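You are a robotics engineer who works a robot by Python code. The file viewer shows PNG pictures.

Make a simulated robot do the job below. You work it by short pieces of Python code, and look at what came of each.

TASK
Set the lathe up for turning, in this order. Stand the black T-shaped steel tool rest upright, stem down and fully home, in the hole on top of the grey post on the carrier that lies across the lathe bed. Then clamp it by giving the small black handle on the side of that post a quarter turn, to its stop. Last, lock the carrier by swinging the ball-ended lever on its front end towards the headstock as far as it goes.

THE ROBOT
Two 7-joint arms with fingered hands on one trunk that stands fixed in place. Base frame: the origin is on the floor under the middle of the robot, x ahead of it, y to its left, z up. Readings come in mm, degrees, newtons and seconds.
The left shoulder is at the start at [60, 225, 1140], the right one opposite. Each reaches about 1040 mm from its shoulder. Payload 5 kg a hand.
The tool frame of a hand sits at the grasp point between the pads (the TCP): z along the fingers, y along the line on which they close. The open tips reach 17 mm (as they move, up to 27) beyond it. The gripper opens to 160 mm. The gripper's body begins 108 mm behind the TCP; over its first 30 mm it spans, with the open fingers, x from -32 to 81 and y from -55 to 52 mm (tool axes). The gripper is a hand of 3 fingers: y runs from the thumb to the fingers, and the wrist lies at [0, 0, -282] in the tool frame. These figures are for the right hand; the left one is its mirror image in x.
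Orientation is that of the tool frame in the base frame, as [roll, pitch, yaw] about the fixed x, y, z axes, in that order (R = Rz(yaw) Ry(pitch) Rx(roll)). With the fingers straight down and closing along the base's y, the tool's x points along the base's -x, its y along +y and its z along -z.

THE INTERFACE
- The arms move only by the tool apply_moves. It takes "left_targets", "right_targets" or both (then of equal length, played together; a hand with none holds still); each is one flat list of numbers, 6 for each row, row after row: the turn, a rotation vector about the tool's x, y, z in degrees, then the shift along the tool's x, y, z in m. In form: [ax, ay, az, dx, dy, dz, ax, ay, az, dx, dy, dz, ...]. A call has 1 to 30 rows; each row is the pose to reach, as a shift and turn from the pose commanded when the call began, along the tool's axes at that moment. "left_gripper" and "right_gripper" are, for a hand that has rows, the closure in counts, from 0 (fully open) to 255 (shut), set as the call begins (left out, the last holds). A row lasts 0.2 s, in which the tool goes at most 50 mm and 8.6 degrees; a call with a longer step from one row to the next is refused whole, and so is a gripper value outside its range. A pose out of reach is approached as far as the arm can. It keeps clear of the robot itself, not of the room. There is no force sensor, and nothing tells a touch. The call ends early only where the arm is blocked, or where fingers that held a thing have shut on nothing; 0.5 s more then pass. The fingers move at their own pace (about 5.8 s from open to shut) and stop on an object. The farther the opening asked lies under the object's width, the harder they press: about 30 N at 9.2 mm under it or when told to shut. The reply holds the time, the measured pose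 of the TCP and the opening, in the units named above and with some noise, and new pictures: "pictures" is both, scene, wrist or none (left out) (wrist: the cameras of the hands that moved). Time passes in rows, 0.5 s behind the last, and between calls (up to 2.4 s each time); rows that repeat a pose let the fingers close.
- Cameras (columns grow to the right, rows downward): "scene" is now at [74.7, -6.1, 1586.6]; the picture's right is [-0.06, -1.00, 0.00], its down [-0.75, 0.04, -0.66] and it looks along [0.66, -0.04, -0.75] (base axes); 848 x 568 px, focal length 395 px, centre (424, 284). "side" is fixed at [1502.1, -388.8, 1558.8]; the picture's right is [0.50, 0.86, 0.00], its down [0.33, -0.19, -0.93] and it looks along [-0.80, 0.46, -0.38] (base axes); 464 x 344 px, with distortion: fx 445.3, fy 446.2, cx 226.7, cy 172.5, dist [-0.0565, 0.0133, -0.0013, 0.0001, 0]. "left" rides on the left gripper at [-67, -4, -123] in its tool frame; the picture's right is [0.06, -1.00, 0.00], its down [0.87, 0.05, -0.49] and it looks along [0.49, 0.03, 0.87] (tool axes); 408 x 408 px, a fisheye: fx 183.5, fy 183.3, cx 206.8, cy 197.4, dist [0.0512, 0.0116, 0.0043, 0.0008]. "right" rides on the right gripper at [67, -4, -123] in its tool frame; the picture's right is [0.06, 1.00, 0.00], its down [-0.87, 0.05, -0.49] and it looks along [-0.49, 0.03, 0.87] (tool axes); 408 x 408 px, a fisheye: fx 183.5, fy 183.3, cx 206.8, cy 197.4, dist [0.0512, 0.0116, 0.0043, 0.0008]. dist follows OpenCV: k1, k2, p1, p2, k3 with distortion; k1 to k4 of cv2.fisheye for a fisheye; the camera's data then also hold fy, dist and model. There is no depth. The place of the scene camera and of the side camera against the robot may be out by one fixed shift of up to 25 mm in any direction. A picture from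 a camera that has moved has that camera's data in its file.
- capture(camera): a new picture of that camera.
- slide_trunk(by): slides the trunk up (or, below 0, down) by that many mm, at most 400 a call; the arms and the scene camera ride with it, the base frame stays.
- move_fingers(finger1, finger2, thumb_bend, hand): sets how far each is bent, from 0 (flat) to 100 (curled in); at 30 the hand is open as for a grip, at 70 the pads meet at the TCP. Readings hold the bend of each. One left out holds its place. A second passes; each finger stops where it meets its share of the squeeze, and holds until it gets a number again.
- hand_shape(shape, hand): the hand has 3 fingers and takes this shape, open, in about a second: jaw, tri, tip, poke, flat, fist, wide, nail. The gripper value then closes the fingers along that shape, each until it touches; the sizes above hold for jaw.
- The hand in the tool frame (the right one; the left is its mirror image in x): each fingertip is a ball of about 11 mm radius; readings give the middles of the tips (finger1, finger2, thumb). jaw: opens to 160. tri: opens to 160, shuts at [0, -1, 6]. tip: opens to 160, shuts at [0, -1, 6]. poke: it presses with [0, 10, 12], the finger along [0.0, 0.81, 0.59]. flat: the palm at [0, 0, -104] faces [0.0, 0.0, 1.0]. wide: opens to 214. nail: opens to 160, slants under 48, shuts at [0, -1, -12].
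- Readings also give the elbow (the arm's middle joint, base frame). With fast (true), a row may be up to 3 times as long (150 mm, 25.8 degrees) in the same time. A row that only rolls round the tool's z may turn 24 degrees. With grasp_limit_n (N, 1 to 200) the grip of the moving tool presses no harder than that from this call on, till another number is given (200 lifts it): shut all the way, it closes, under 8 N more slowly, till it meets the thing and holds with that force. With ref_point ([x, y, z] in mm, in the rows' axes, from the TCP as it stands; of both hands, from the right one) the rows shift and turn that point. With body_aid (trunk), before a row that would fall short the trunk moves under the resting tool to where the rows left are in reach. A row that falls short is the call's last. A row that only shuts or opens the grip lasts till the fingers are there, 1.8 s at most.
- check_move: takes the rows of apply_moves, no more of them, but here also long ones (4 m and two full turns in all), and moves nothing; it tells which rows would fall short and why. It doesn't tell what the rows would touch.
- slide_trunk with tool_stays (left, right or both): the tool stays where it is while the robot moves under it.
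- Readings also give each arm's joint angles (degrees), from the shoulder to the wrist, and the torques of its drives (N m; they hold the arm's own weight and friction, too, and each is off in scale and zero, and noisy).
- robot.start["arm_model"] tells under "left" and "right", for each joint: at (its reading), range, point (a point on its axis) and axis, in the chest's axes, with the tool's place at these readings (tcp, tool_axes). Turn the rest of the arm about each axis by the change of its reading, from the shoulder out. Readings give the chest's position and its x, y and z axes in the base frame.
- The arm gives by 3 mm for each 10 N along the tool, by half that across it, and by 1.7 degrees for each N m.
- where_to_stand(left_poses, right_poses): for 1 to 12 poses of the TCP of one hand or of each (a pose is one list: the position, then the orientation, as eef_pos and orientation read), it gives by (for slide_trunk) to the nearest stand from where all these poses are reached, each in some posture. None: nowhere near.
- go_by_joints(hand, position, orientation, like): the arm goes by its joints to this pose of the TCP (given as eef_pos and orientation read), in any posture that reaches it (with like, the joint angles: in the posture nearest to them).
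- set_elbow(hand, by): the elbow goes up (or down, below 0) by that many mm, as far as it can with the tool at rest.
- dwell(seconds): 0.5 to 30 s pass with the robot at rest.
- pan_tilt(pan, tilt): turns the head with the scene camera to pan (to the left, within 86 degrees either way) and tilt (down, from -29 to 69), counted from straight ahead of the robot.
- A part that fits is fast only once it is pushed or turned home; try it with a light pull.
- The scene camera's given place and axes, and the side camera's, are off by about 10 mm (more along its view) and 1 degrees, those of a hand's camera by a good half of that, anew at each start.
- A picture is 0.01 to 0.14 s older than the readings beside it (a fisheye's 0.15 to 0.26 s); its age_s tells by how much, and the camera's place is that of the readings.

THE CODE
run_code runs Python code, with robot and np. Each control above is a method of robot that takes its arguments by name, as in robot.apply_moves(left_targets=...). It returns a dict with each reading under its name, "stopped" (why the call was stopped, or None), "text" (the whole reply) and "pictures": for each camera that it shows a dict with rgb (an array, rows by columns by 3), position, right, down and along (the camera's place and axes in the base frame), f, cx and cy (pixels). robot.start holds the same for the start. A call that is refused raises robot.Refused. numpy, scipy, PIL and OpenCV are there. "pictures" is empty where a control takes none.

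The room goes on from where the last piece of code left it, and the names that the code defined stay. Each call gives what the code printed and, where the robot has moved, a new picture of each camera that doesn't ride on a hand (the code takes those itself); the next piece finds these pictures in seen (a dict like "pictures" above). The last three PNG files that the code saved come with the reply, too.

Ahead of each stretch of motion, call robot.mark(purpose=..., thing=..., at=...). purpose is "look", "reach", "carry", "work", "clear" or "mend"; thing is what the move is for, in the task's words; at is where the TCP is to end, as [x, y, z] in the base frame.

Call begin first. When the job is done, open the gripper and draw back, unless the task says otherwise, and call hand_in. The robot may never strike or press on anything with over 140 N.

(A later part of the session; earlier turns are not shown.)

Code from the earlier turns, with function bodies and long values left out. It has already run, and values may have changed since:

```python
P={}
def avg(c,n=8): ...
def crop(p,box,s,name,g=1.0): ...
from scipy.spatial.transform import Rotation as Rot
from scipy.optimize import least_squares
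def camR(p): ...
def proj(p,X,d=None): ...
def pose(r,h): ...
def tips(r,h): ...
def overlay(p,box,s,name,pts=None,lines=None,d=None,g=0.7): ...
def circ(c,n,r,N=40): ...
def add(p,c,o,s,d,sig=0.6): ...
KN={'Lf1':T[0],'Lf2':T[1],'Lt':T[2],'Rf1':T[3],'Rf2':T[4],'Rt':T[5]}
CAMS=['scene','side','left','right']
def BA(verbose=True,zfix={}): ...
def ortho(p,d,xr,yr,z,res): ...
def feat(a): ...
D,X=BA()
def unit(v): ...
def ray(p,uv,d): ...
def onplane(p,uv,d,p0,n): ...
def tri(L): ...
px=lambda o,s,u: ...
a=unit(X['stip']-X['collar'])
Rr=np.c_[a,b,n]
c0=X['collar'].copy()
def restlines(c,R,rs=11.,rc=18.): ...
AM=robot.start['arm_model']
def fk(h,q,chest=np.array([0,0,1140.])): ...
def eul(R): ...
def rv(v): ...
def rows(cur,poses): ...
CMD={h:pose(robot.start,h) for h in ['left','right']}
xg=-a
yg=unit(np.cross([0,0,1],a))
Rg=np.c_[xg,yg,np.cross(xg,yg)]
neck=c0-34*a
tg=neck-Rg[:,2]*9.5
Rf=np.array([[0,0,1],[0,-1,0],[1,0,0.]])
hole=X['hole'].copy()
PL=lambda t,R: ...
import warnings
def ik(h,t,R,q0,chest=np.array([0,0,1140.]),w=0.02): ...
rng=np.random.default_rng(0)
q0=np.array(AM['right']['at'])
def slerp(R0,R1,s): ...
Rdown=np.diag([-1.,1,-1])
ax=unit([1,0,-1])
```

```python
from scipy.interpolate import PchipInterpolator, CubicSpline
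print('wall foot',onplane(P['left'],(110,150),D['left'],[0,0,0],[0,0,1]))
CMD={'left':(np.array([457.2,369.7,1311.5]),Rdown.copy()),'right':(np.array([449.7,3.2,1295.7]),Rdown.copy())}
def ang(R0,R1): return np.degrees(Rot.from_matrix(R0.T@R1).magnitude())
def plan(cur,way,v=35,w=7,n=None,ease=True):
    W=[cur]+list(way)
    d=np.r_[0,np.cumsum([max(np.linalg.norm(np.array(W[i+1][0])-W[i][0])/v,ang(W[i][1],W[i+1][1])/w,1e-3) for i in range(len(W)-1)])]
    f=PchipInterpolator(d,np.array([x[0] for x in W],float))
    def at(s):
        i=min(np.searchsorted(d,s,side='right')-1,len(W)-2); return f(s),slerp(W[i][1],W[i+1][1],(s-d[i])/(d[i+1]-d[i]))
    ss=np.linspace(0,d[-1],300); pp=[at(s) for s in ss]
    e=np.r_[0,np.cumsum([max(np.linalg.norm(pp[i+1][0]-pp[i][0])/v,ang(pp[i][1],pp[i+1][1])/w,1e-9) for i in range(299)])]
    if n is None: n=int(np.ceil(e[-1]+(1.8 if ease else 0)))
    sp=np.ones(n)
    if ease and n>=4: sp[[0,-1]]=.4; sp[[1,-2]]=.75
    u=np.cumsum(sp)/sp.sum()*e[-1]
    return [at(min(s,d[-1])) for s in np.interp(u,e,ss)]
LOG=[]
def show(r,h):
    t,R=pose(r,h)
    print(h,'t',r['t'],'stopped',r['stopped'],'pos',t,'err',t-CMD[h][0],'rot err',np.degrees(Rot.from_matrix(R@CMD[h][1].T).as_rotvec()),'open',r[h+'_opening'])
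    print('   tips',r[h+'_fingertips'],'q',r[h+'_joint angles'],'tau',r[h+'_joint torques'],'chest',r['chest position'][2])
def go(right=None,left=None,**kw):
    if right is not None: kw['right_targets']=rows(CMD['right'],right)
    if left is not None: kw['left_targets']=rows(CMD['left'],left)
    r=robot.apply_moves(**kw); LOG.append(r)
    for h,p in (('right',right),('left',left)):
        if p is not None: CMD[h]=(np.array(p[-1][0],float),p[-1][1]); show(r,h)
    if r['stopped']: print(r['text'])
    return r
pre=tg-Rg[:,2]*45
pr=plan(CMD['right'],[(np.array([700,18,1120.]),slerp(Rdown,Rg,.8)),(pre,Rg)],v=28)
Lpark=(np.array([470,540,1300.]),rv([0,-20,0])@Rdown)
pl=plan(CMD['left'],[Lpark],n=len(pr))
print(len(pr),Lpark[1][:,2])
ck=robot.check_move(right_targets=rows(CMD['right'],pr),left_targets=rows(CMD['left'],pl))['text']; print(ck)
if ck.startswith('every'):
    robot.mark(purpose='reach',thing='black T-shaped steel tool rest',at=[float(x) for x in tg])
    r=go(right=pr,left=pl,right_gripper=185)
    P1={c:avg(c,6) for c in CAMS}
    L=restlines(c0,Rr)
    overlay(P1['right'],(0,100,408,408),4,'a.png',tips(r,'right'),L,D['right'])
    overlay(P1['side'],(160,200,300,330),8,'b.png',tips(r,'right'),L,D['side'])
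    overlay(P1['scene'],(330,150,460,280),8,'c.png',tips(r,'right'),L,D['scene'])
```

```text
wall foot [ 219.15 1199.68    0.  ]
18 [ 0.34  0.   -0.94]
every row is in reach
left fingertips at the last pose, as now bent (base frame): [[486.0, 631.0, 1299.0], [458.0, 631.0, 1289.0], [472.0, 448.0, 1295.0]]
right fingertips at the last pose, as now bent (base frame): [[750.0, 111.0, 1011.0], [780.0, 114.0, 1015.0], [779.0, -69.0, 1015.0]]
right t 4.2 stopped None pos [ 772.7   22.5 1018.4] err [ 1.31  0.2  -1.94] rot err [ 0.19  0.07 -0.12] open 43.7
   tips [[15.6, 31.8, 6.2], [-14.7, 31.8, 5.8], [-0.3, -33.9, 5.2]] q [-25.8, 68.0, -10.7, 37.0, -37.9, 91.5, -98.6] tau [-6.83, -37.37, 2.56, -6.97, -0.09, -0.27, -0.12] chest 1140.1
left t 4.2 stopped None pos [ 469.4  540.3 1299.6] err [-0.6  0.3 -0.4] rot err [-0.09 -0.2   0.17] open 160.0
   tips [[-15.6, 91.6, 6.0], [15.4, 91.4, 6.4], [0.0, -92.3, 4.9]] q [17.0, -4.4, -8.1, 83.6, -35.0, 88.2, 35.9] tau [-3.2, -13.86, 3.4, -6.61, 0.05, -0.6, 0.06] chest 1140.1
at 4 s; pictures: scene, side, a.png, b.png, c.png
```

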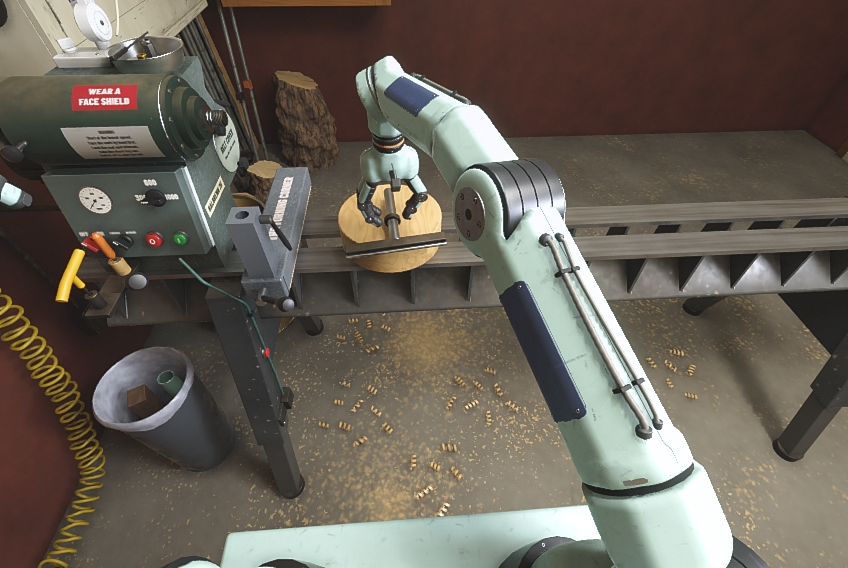

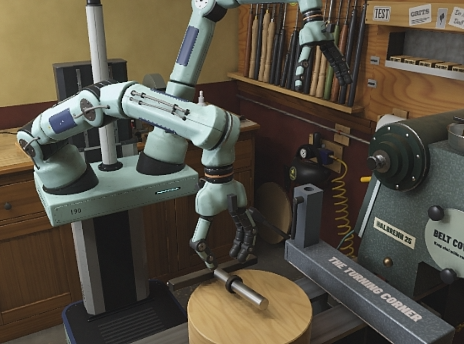

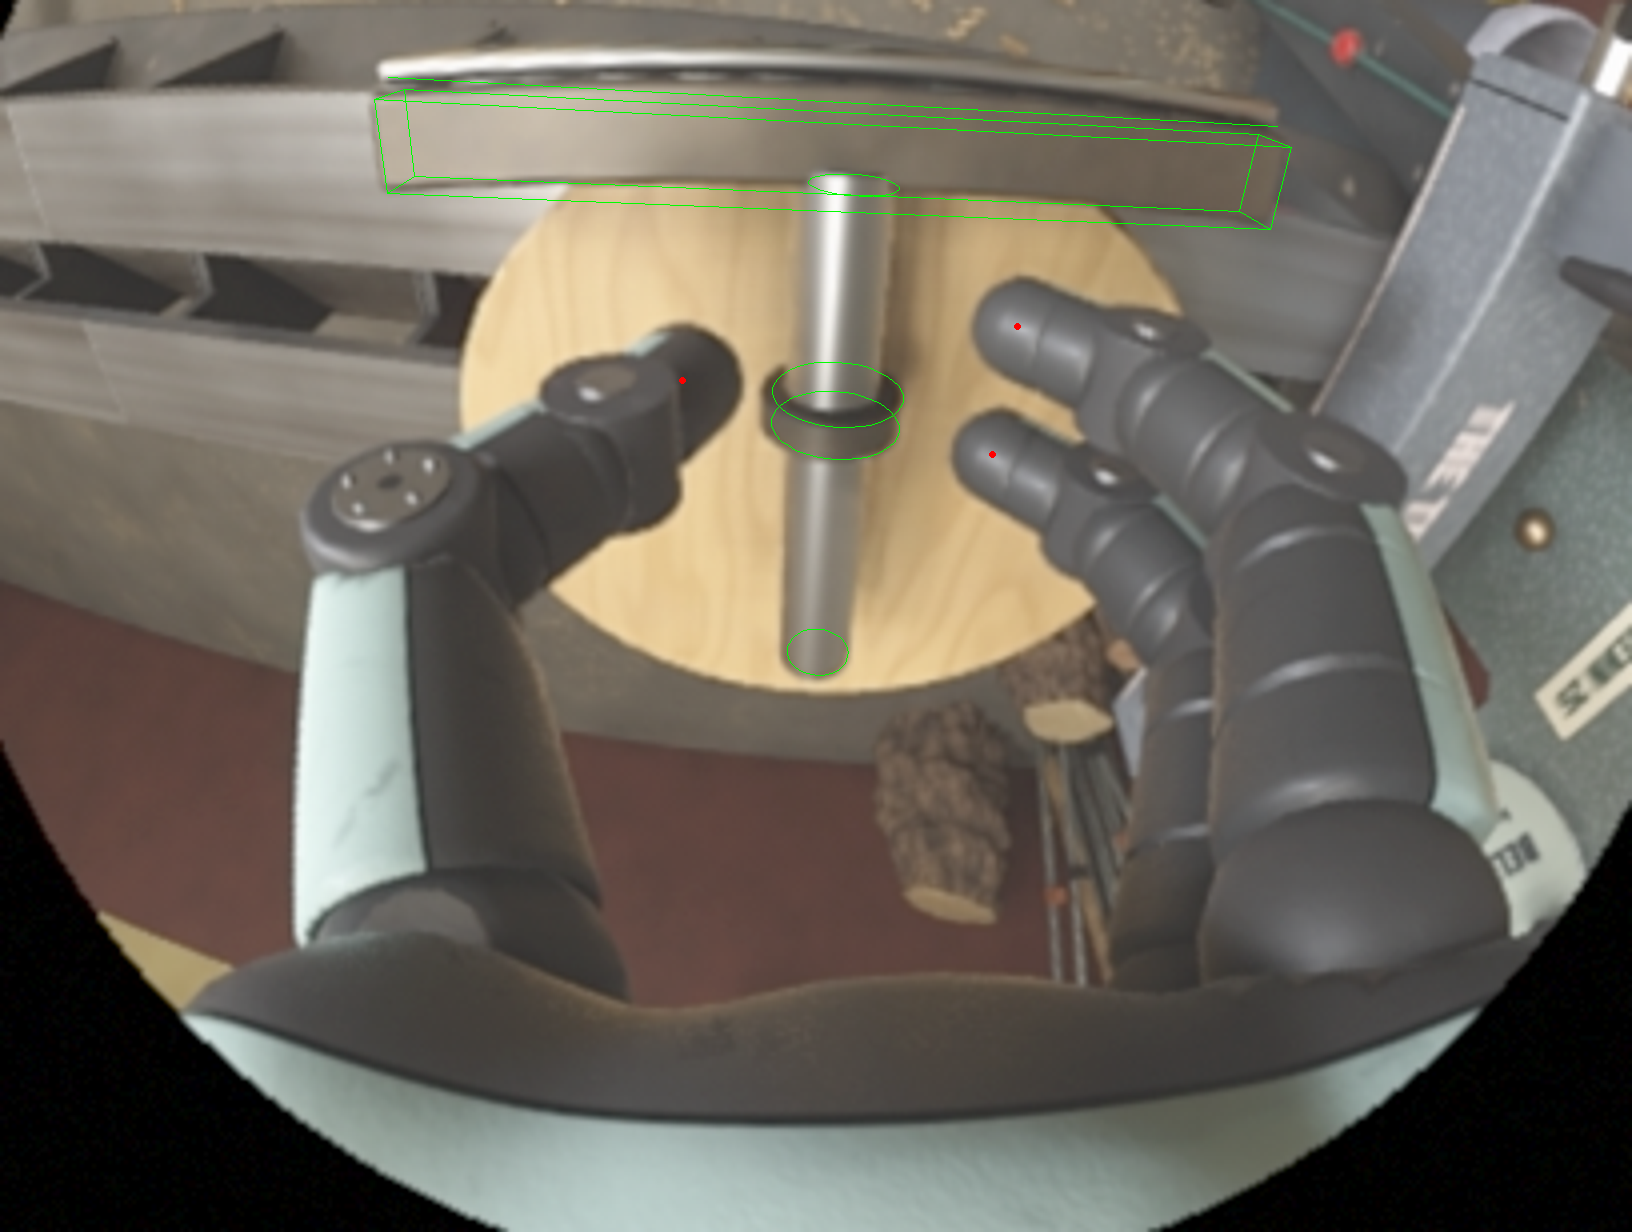

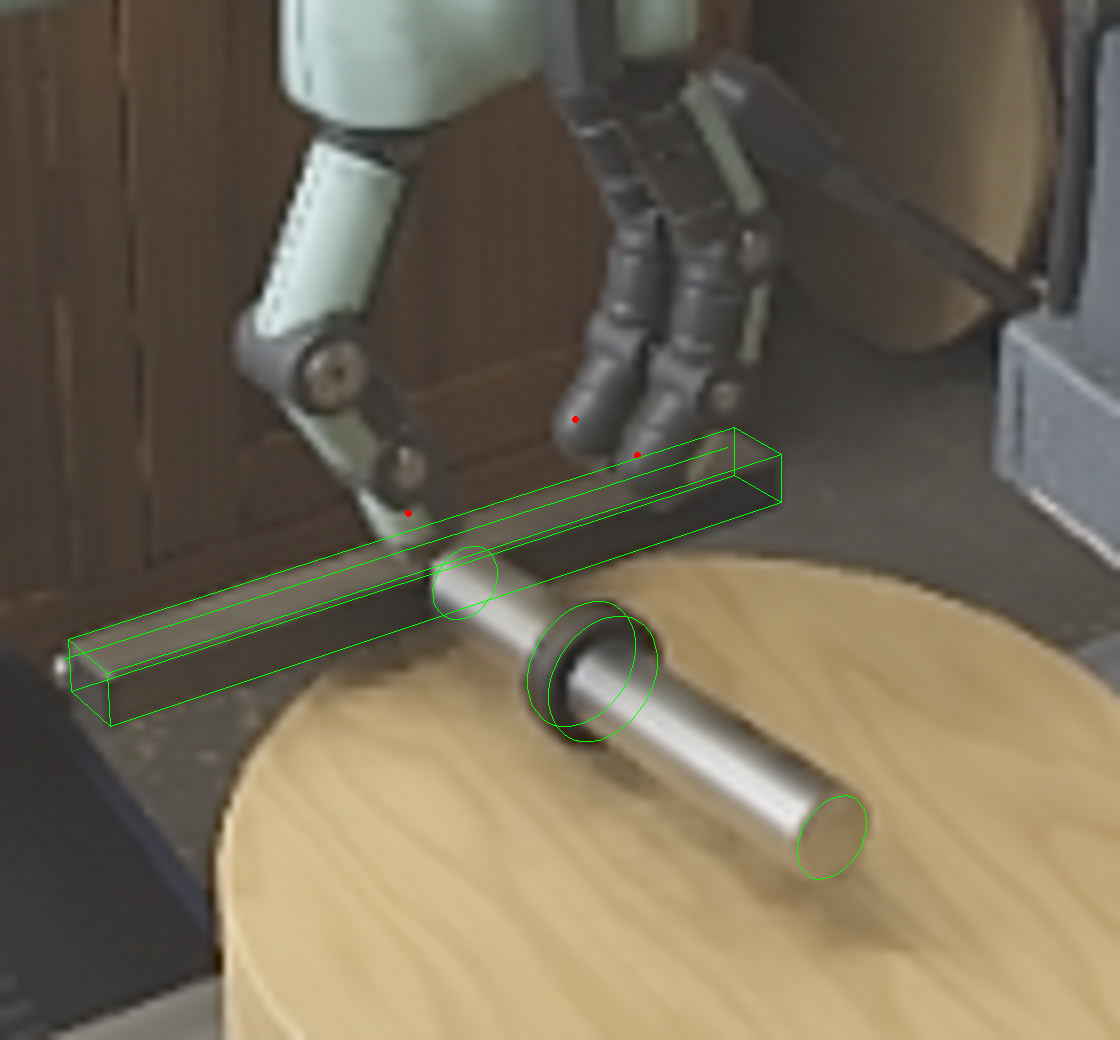

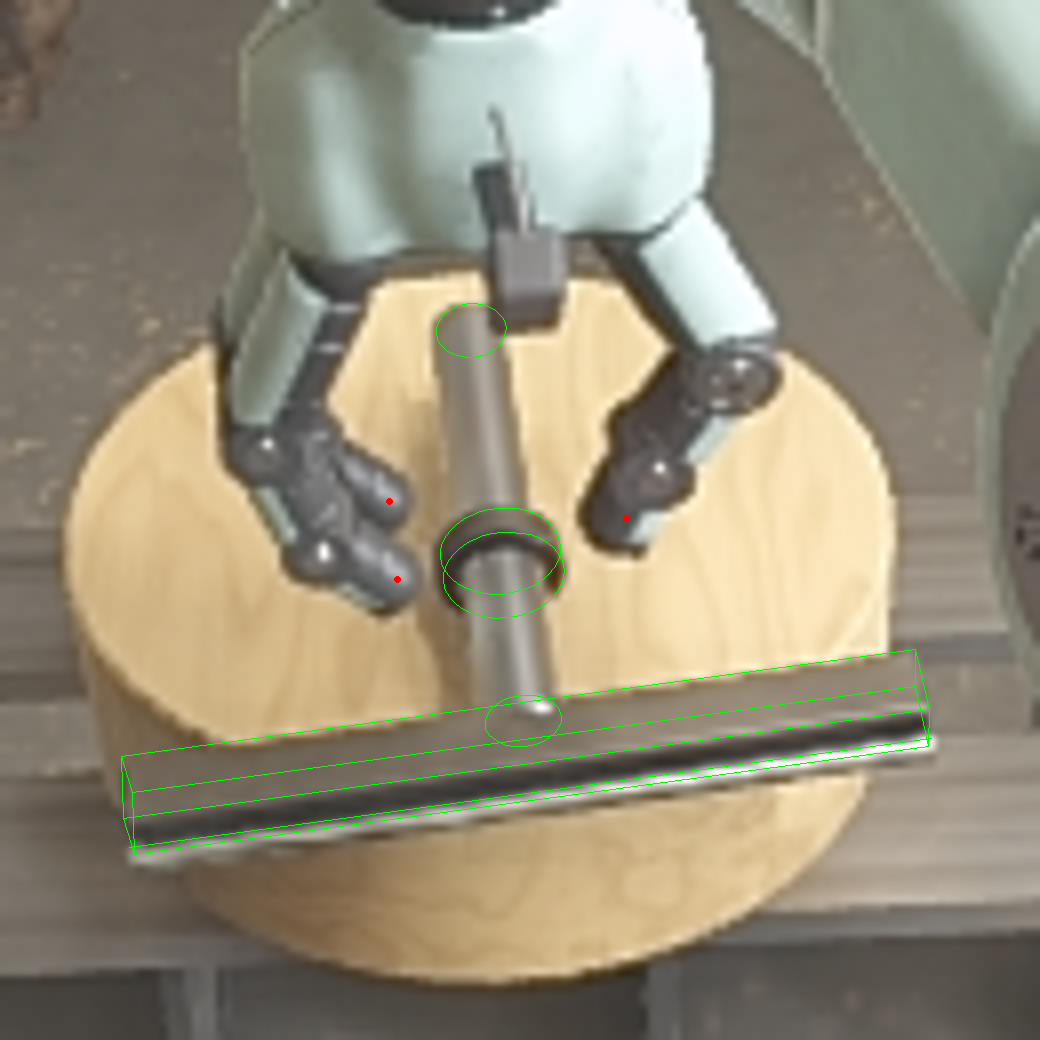

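```python
T1=tips(r,'right'); KN.update(R1f1=T1[0],R1f2=T1[1],R1t=T1[2])
add(P1['right'],'right',(0,100),4,dict(rodm=(380,70),rodp=(1277,110),bmS=(383,190),bmT=(372,97),bpS=(1270,228,1),bpT=(1290,147,1),collar=(832,411,1),stip=(815,655),R1t=(690,379,1),R1f1=(1021,325,1),R1f2=(996,453,1),htip=(1568,269,1)),0.7)
add(P1['side'],'side',(160,200),8,dict(R1f1=(581,426),R1f2=(645,463,1),R1t=(415,522,1)),0.5)
add(P1['scene'],'scene',(330,150),8,dict(R1f1=(390,582),R1f2=(382,503),R1t=(616,520)),0.6)
D,X=BA()
print(P1['scene']['position'],P1['right']['position'],pose(r,'right')[0]+pose(r,'right')[1]@[67,-4,-123])
L=[circ(X['hole'],[0,0,1],12.5),np.array([X[k] for k in ['Tmm','Tmp','Tpp','Tpm','Tmm','Bmm','Bmp','Tmp']])]
overlay(P1['left'],(200,40,380,220),7,'a.png',[X['ball'],X['shaft']],L,D['left'])
```

```text
cost 37.971151770036286 178
{'scene': array([  0.45,   0.76,  -0.14, -10.93,  16.63,   3.12]), 'side': array([-0.06, -0.09,  0.51, -2.75, -4.89, 10.33]), 'left': array([-0.52,  0.5 ,  0.18,  2.22, -4.69, -8.23]), 'right': array([-0.18, -0.37,  0.08, -4.51, -3.95, -2.91])} [-11.83   7.18  -4.33]
Bmm [674.75 286.23 933.39] [1.11 0.91 1.76]
Bmp [674.23 337.91 934.85] [1.18 1.02 1.85]
Tmm [ 674.75  286.22 1085.58] [1.08 0.89 0.94]
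Tmp [ 674.23  337.82 1085.6 ] [1.16 1.01 0.95]
Tpm [ 727.81  286.34 1085.61] [1.29 1.02 0.94]
Tpp [ 727.22  337.98 1085.61] [1.34 1.13 0.95]
ball [560.69 230.83 977.49] [2.01 1.83 2.7 ]
bmS [754.92 -94.04 979.27] [0.93 0.82 1.11]
bmT [732.49 -95.38 976.72] [0.89 0.85 1.14]
bpS [739.35 131.33 963.8 ] [0.96 0.88 1.16]
bpT [716.7  130.38 961.06] [0.95 0.91 1.18]
collar [810.5   23.31 972.3 ] [1.11 0.79 1.14]
hole [ 701.14  312.54 1085.62] [1.18 1.   0.93]
htip [723.24 250.49 970.92] [1.26 1.44 1.63]
rodm [728.36 -97.96 967.33] [0.89 0.86 1.15]
rodp [710.56 129.64 952.16] [1.05 1.03 1.62]
shaft [628.41 314.68 904.37] [3.05 2.1  4.72]
stip [912.34  31.32 984.04] [1.33 0.92 1.13]
  res right fl9 [0.22 0.66]
[  74.7   -6.2 1586.6] [ 692.6   11.6 1132.2] [ 692.98   11.92 1133.15]
at 4 s; pictures: a.png
```

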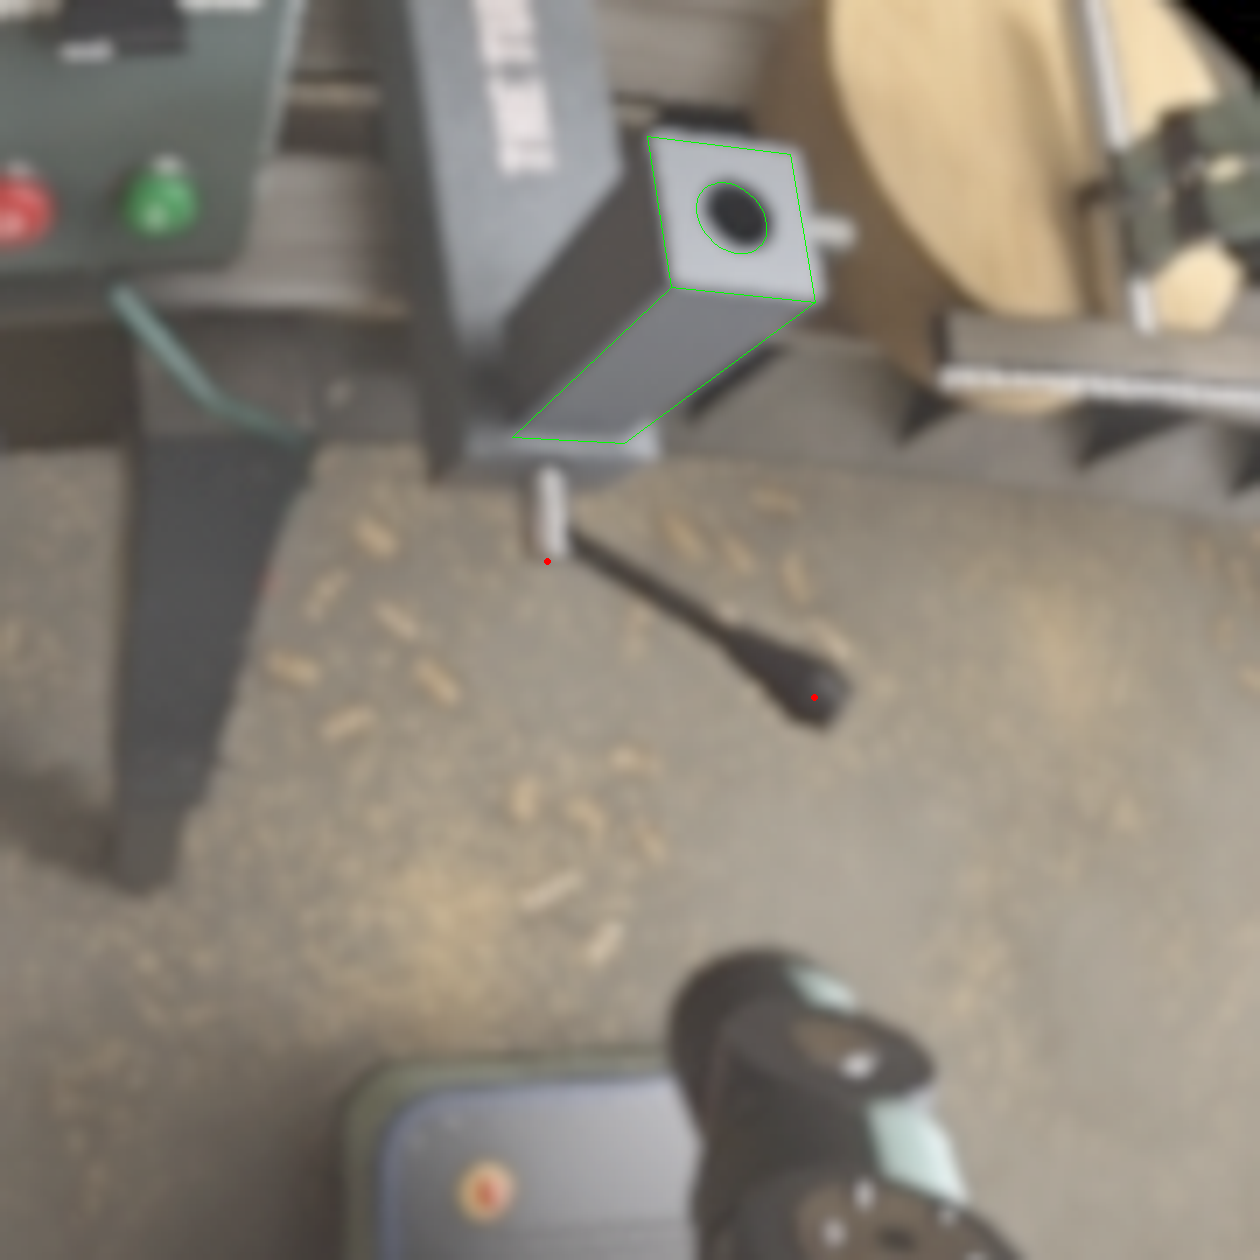

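```python
add(P1['left'],'left',(200,40),7,dict(hole=(738,213),Tpp=(652,130),Tpm=(800,148),Tmm=(822,298),Tmp=(675,285),shaft=(550,556,1),ball=(815,693,1),htip=(690,412,1)),0.7)
D,X=BA(False)
a=unit(X['stip']-X['collar']); b=X['bpS']-X['bmS']; b=unit(b-a*(a@b)); n=np.cross(a,b); Rr=np.c_[a,b,n]; c0=X['collar'].copy()
print([(k,(X[k]-c0)@Rr) for k in ['stip','bpS','bmS']])
xg=-a; yg=unit(np.cross([0,0,1],a)); Rg=np.c_[xg,yg,np.cross(xg,yg)]
neck=c0-34*a; tg=neck-Rg[:,2]*4.0+yg*0.8; sag=np.array([1.0,0,-2.2]); print(neck,tg)
robot.mark(purpose='reach',thing='black T-shaped steel tool rest',at=[float(x) for x in tg])
r=go(right=plan(CMD['right'],[(tg-sag,Rg)],v=14))
r=go(right=[CMD['right']]*2,right_gripper=255)
P2={c:avg(c,4) for c in CAMS}
L=restlines(c0,Rr)[:4]
overlay(P2['right'],(0,100,408,408),4,'a.png',tips(r,'right'),L,D['right'])
overlay(P2['side'],(160,200,300,330),8,'b.png',tips(r,'right'),L,D['side'])
overlay(P2['scene'],(330,150,460,280),8,'c.png',tips(r,'right'),L,D['scene'])
```

```text
[('stip', array([102.79,   0.  ,  -0.  ])), ('bpS', array([-63.03, 113.11,   6.46])), ('bmS', array([ -63.42, -113.3 ,    6.46]))]
[776.68  20.74 968.53] [776.17  21.5  972.51]
right t 5.6 stopped None pos [775.2  22.4 973.4] err [ 0.03  0.9  -1.31] rot err [ 0.19  0.06 -0.02] open 43.7
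   tips [[15.6, 31.8, 6.2], [-14.7, 31.8, 5.8], [-0.3, -33.9, 5.2]] q [-24.6, 69.3, -9.8, 40.8, -36.3, 84.6, -95.1] tau [-7.03, -37.27, 2.14, -6.7, -0.13, -0.36, -0.06] chest 1140.1
right t 7.4 stopped None pos [776.7  22.6 972.8] err [ 1.53  1.1  -1.91] rot err [ 0.29  0.07 -0.01] open 20.6
   tips [[16.0, 19.0, 6.0], [-14.8, 18.3, 5.9], [0.2, -22.4, 3.7]] q [-24.5, 69.2, -9.7, 41.0, -36.2, 84.4, -95.1] tau [-7.19, -36.63, 3.57, -6.41, 0.15, -0.15, -0.2] chest 1140.1
at 7 s; pictures: scene, side, a.png, b.png, c.png
```

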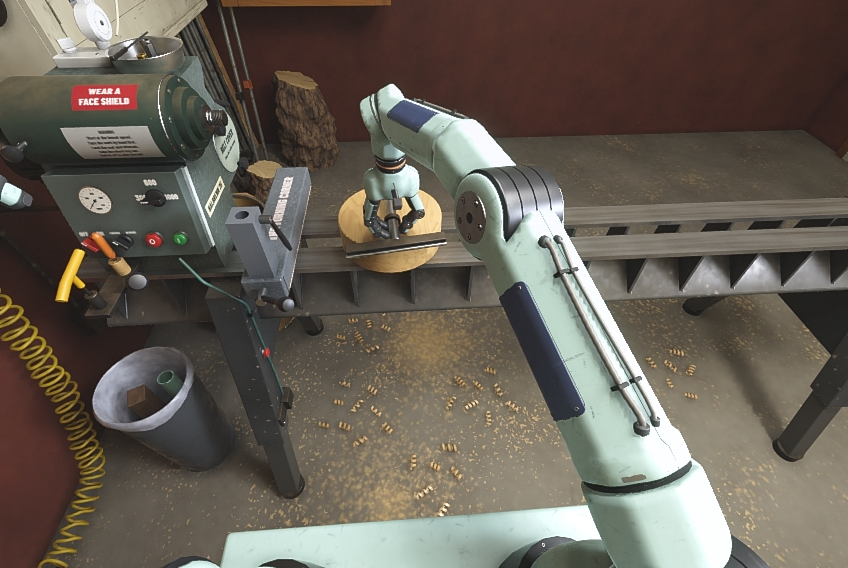

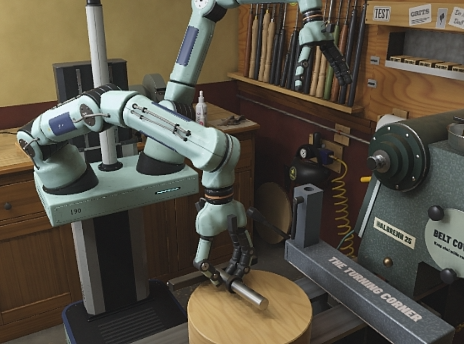

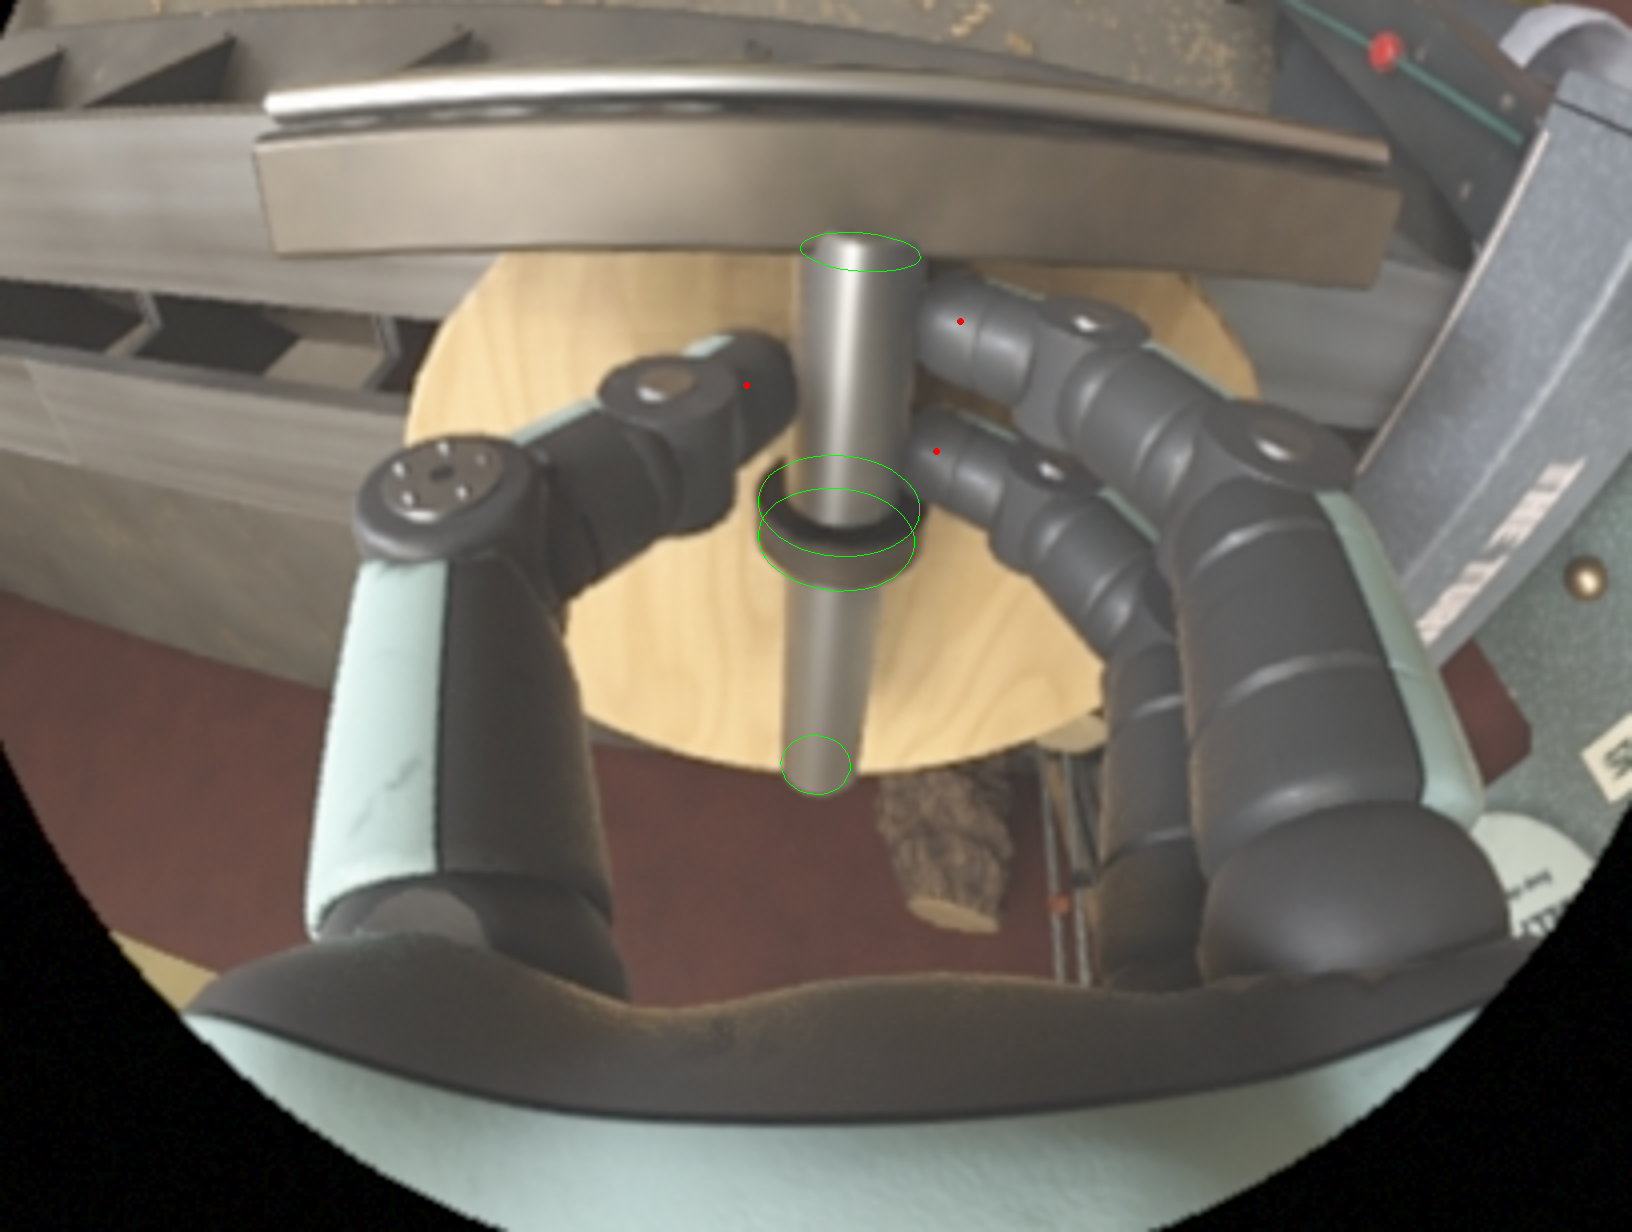

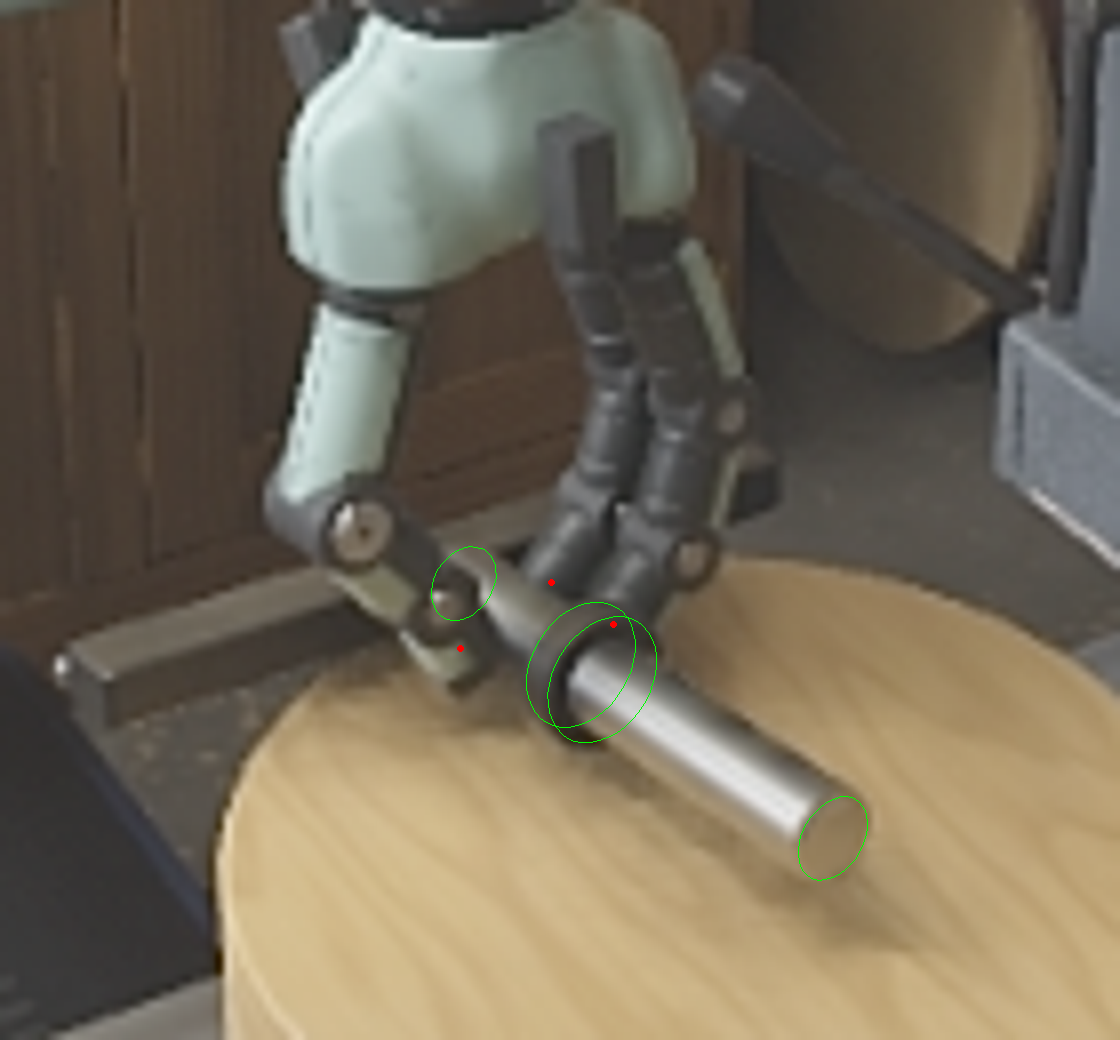

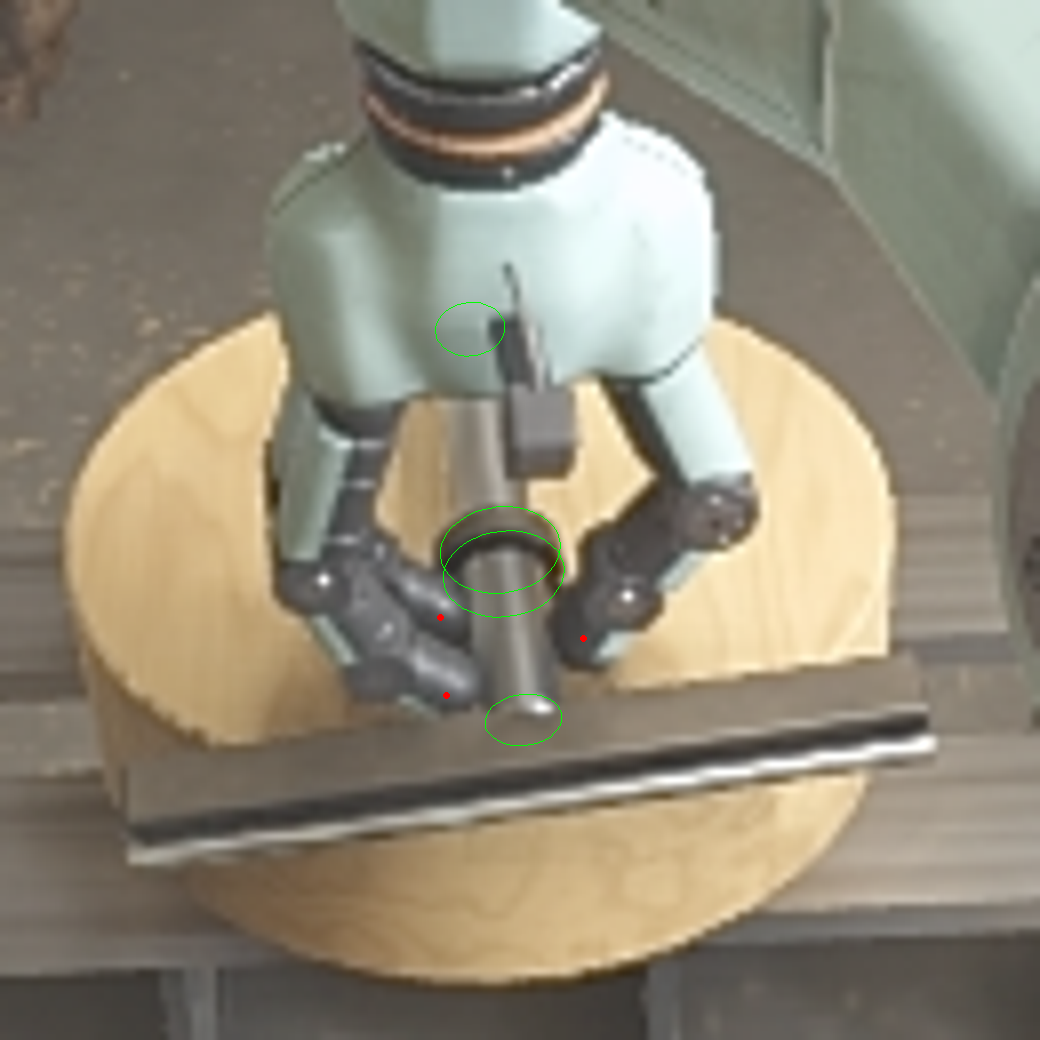

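```python
hole=X['hole'].copy()
tG,RG=pose(r,'right'); inC=RG.T@(c0-tG); inR=RG.T@Rr; print(inC,inR)
robot.mark(purpose='carry',thing='black T-shaped steel tool rest',at=[float(x) for x in hole+[-4,0,39]])
t0=CMD['right'][0]
r=go(right=[(t0+np.array([-.15*z,0,z]),Rg) for z in (4,11,21,32,40)])
P3={c:avg(c,4) for c in CAMS}
t,R=pose(r,'right'); L=restlines(t+R@inC,R@inR)
overlay(P3['right'],(0,100,408,408),4,'a.png',tips(r,'right'),L[:4]+L[5:7],D['right'])
overlay(P3['side'],(160,200,300,330),8,'b.png',tips(r,'right'),L,D['side'])
```

```text
[-33.36  -1.85   4.18] [[-1.    0.    0.  ]
 [ 0.    1.    0.07]
 [-0.    0.07 -1.  ]]
right t 8.8 stopped stopped in row 5 (right hand): the held thing left the tool; the commanded pose is now the measured one pos [ 768.4   21.9 1013.6] err [-0.77  0.4  -1.11] rot err [ 0.19  0.06 -0.02] open 0.1
   tips [[15.8, 11.5, 5.9], [-14.8, 9.6, 6.8], [-0.4, -12.1, 5.5]] q [-25.9, 66.5, -10.3, 40.6, -37.4, 88.7, -96.8] tau [-7.31, -35.52, 1.95, -6.58, -0.33, -0.15, -0.21] chest 1140.1
t: 8.8
left_eef_pos: [470.2, 539.6, 1298.9]
left_orientation: [-179.9, 20.2, -179.9]
left_opening: 160.0
left_shape: jaw
left_bend: [30.0, 30.0, 30.0]
left_fingertips: [[-15.6, 91.6, 6.0], [15.4, 91.4, 6.4], [0.0, -92.3, 4.9]]
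left_joint angles: [16.9, -4.5, -8.0, 83.8, -35.1, 88.2, 36.1]
left_joint torques: [-3.15, -13.15, 3.66, -6.87, 0.14, -0.41, 0.0]
left_elbow: [64.3, 371.9, 1514.4]
right_eef_pos: [768.4, 21.9, 1013.6]
right_orientation: [179.8, 6.5, -175.6]
right_opening: 0.1
right_shape: jaw
right_bend: [70.0, 70.0, 70.0]
right_fingertips: [[15.8, 11.5, 5.9], [-14.8, 9.6, 6.8], [-0.4, -12.1, 5.5]]
right_joint angles: [-25.9, 66.5, -10.3, 40.6, -37.4, 88.7, -96.8]
right_joint torques: [-7.31, -35.52, 1.95, -6.58, -0.33, -0.15, -0.21]
right_elbow: [407.1, -116.8, 1311.1]
right joints allow a turn about the tool's z of: [290.0, -80.0]
trunk travel left (down, up): [-528.0, 62.0]
chest position: [-0.6, 1.6, 1140.1]
chest axes: [[1.0, 0.0001, -0.0001], [-0.0001, 1.0, -0.0001], [0.0001, 0.0001, 1.0]]
head pan, tilt: [-3.4, 48.5]
stopped in row 5 (right hand): the held thing left the tool; the commanded pose is now the measured one
at 9 s; pictures: scene, side, a.png, b.png
```

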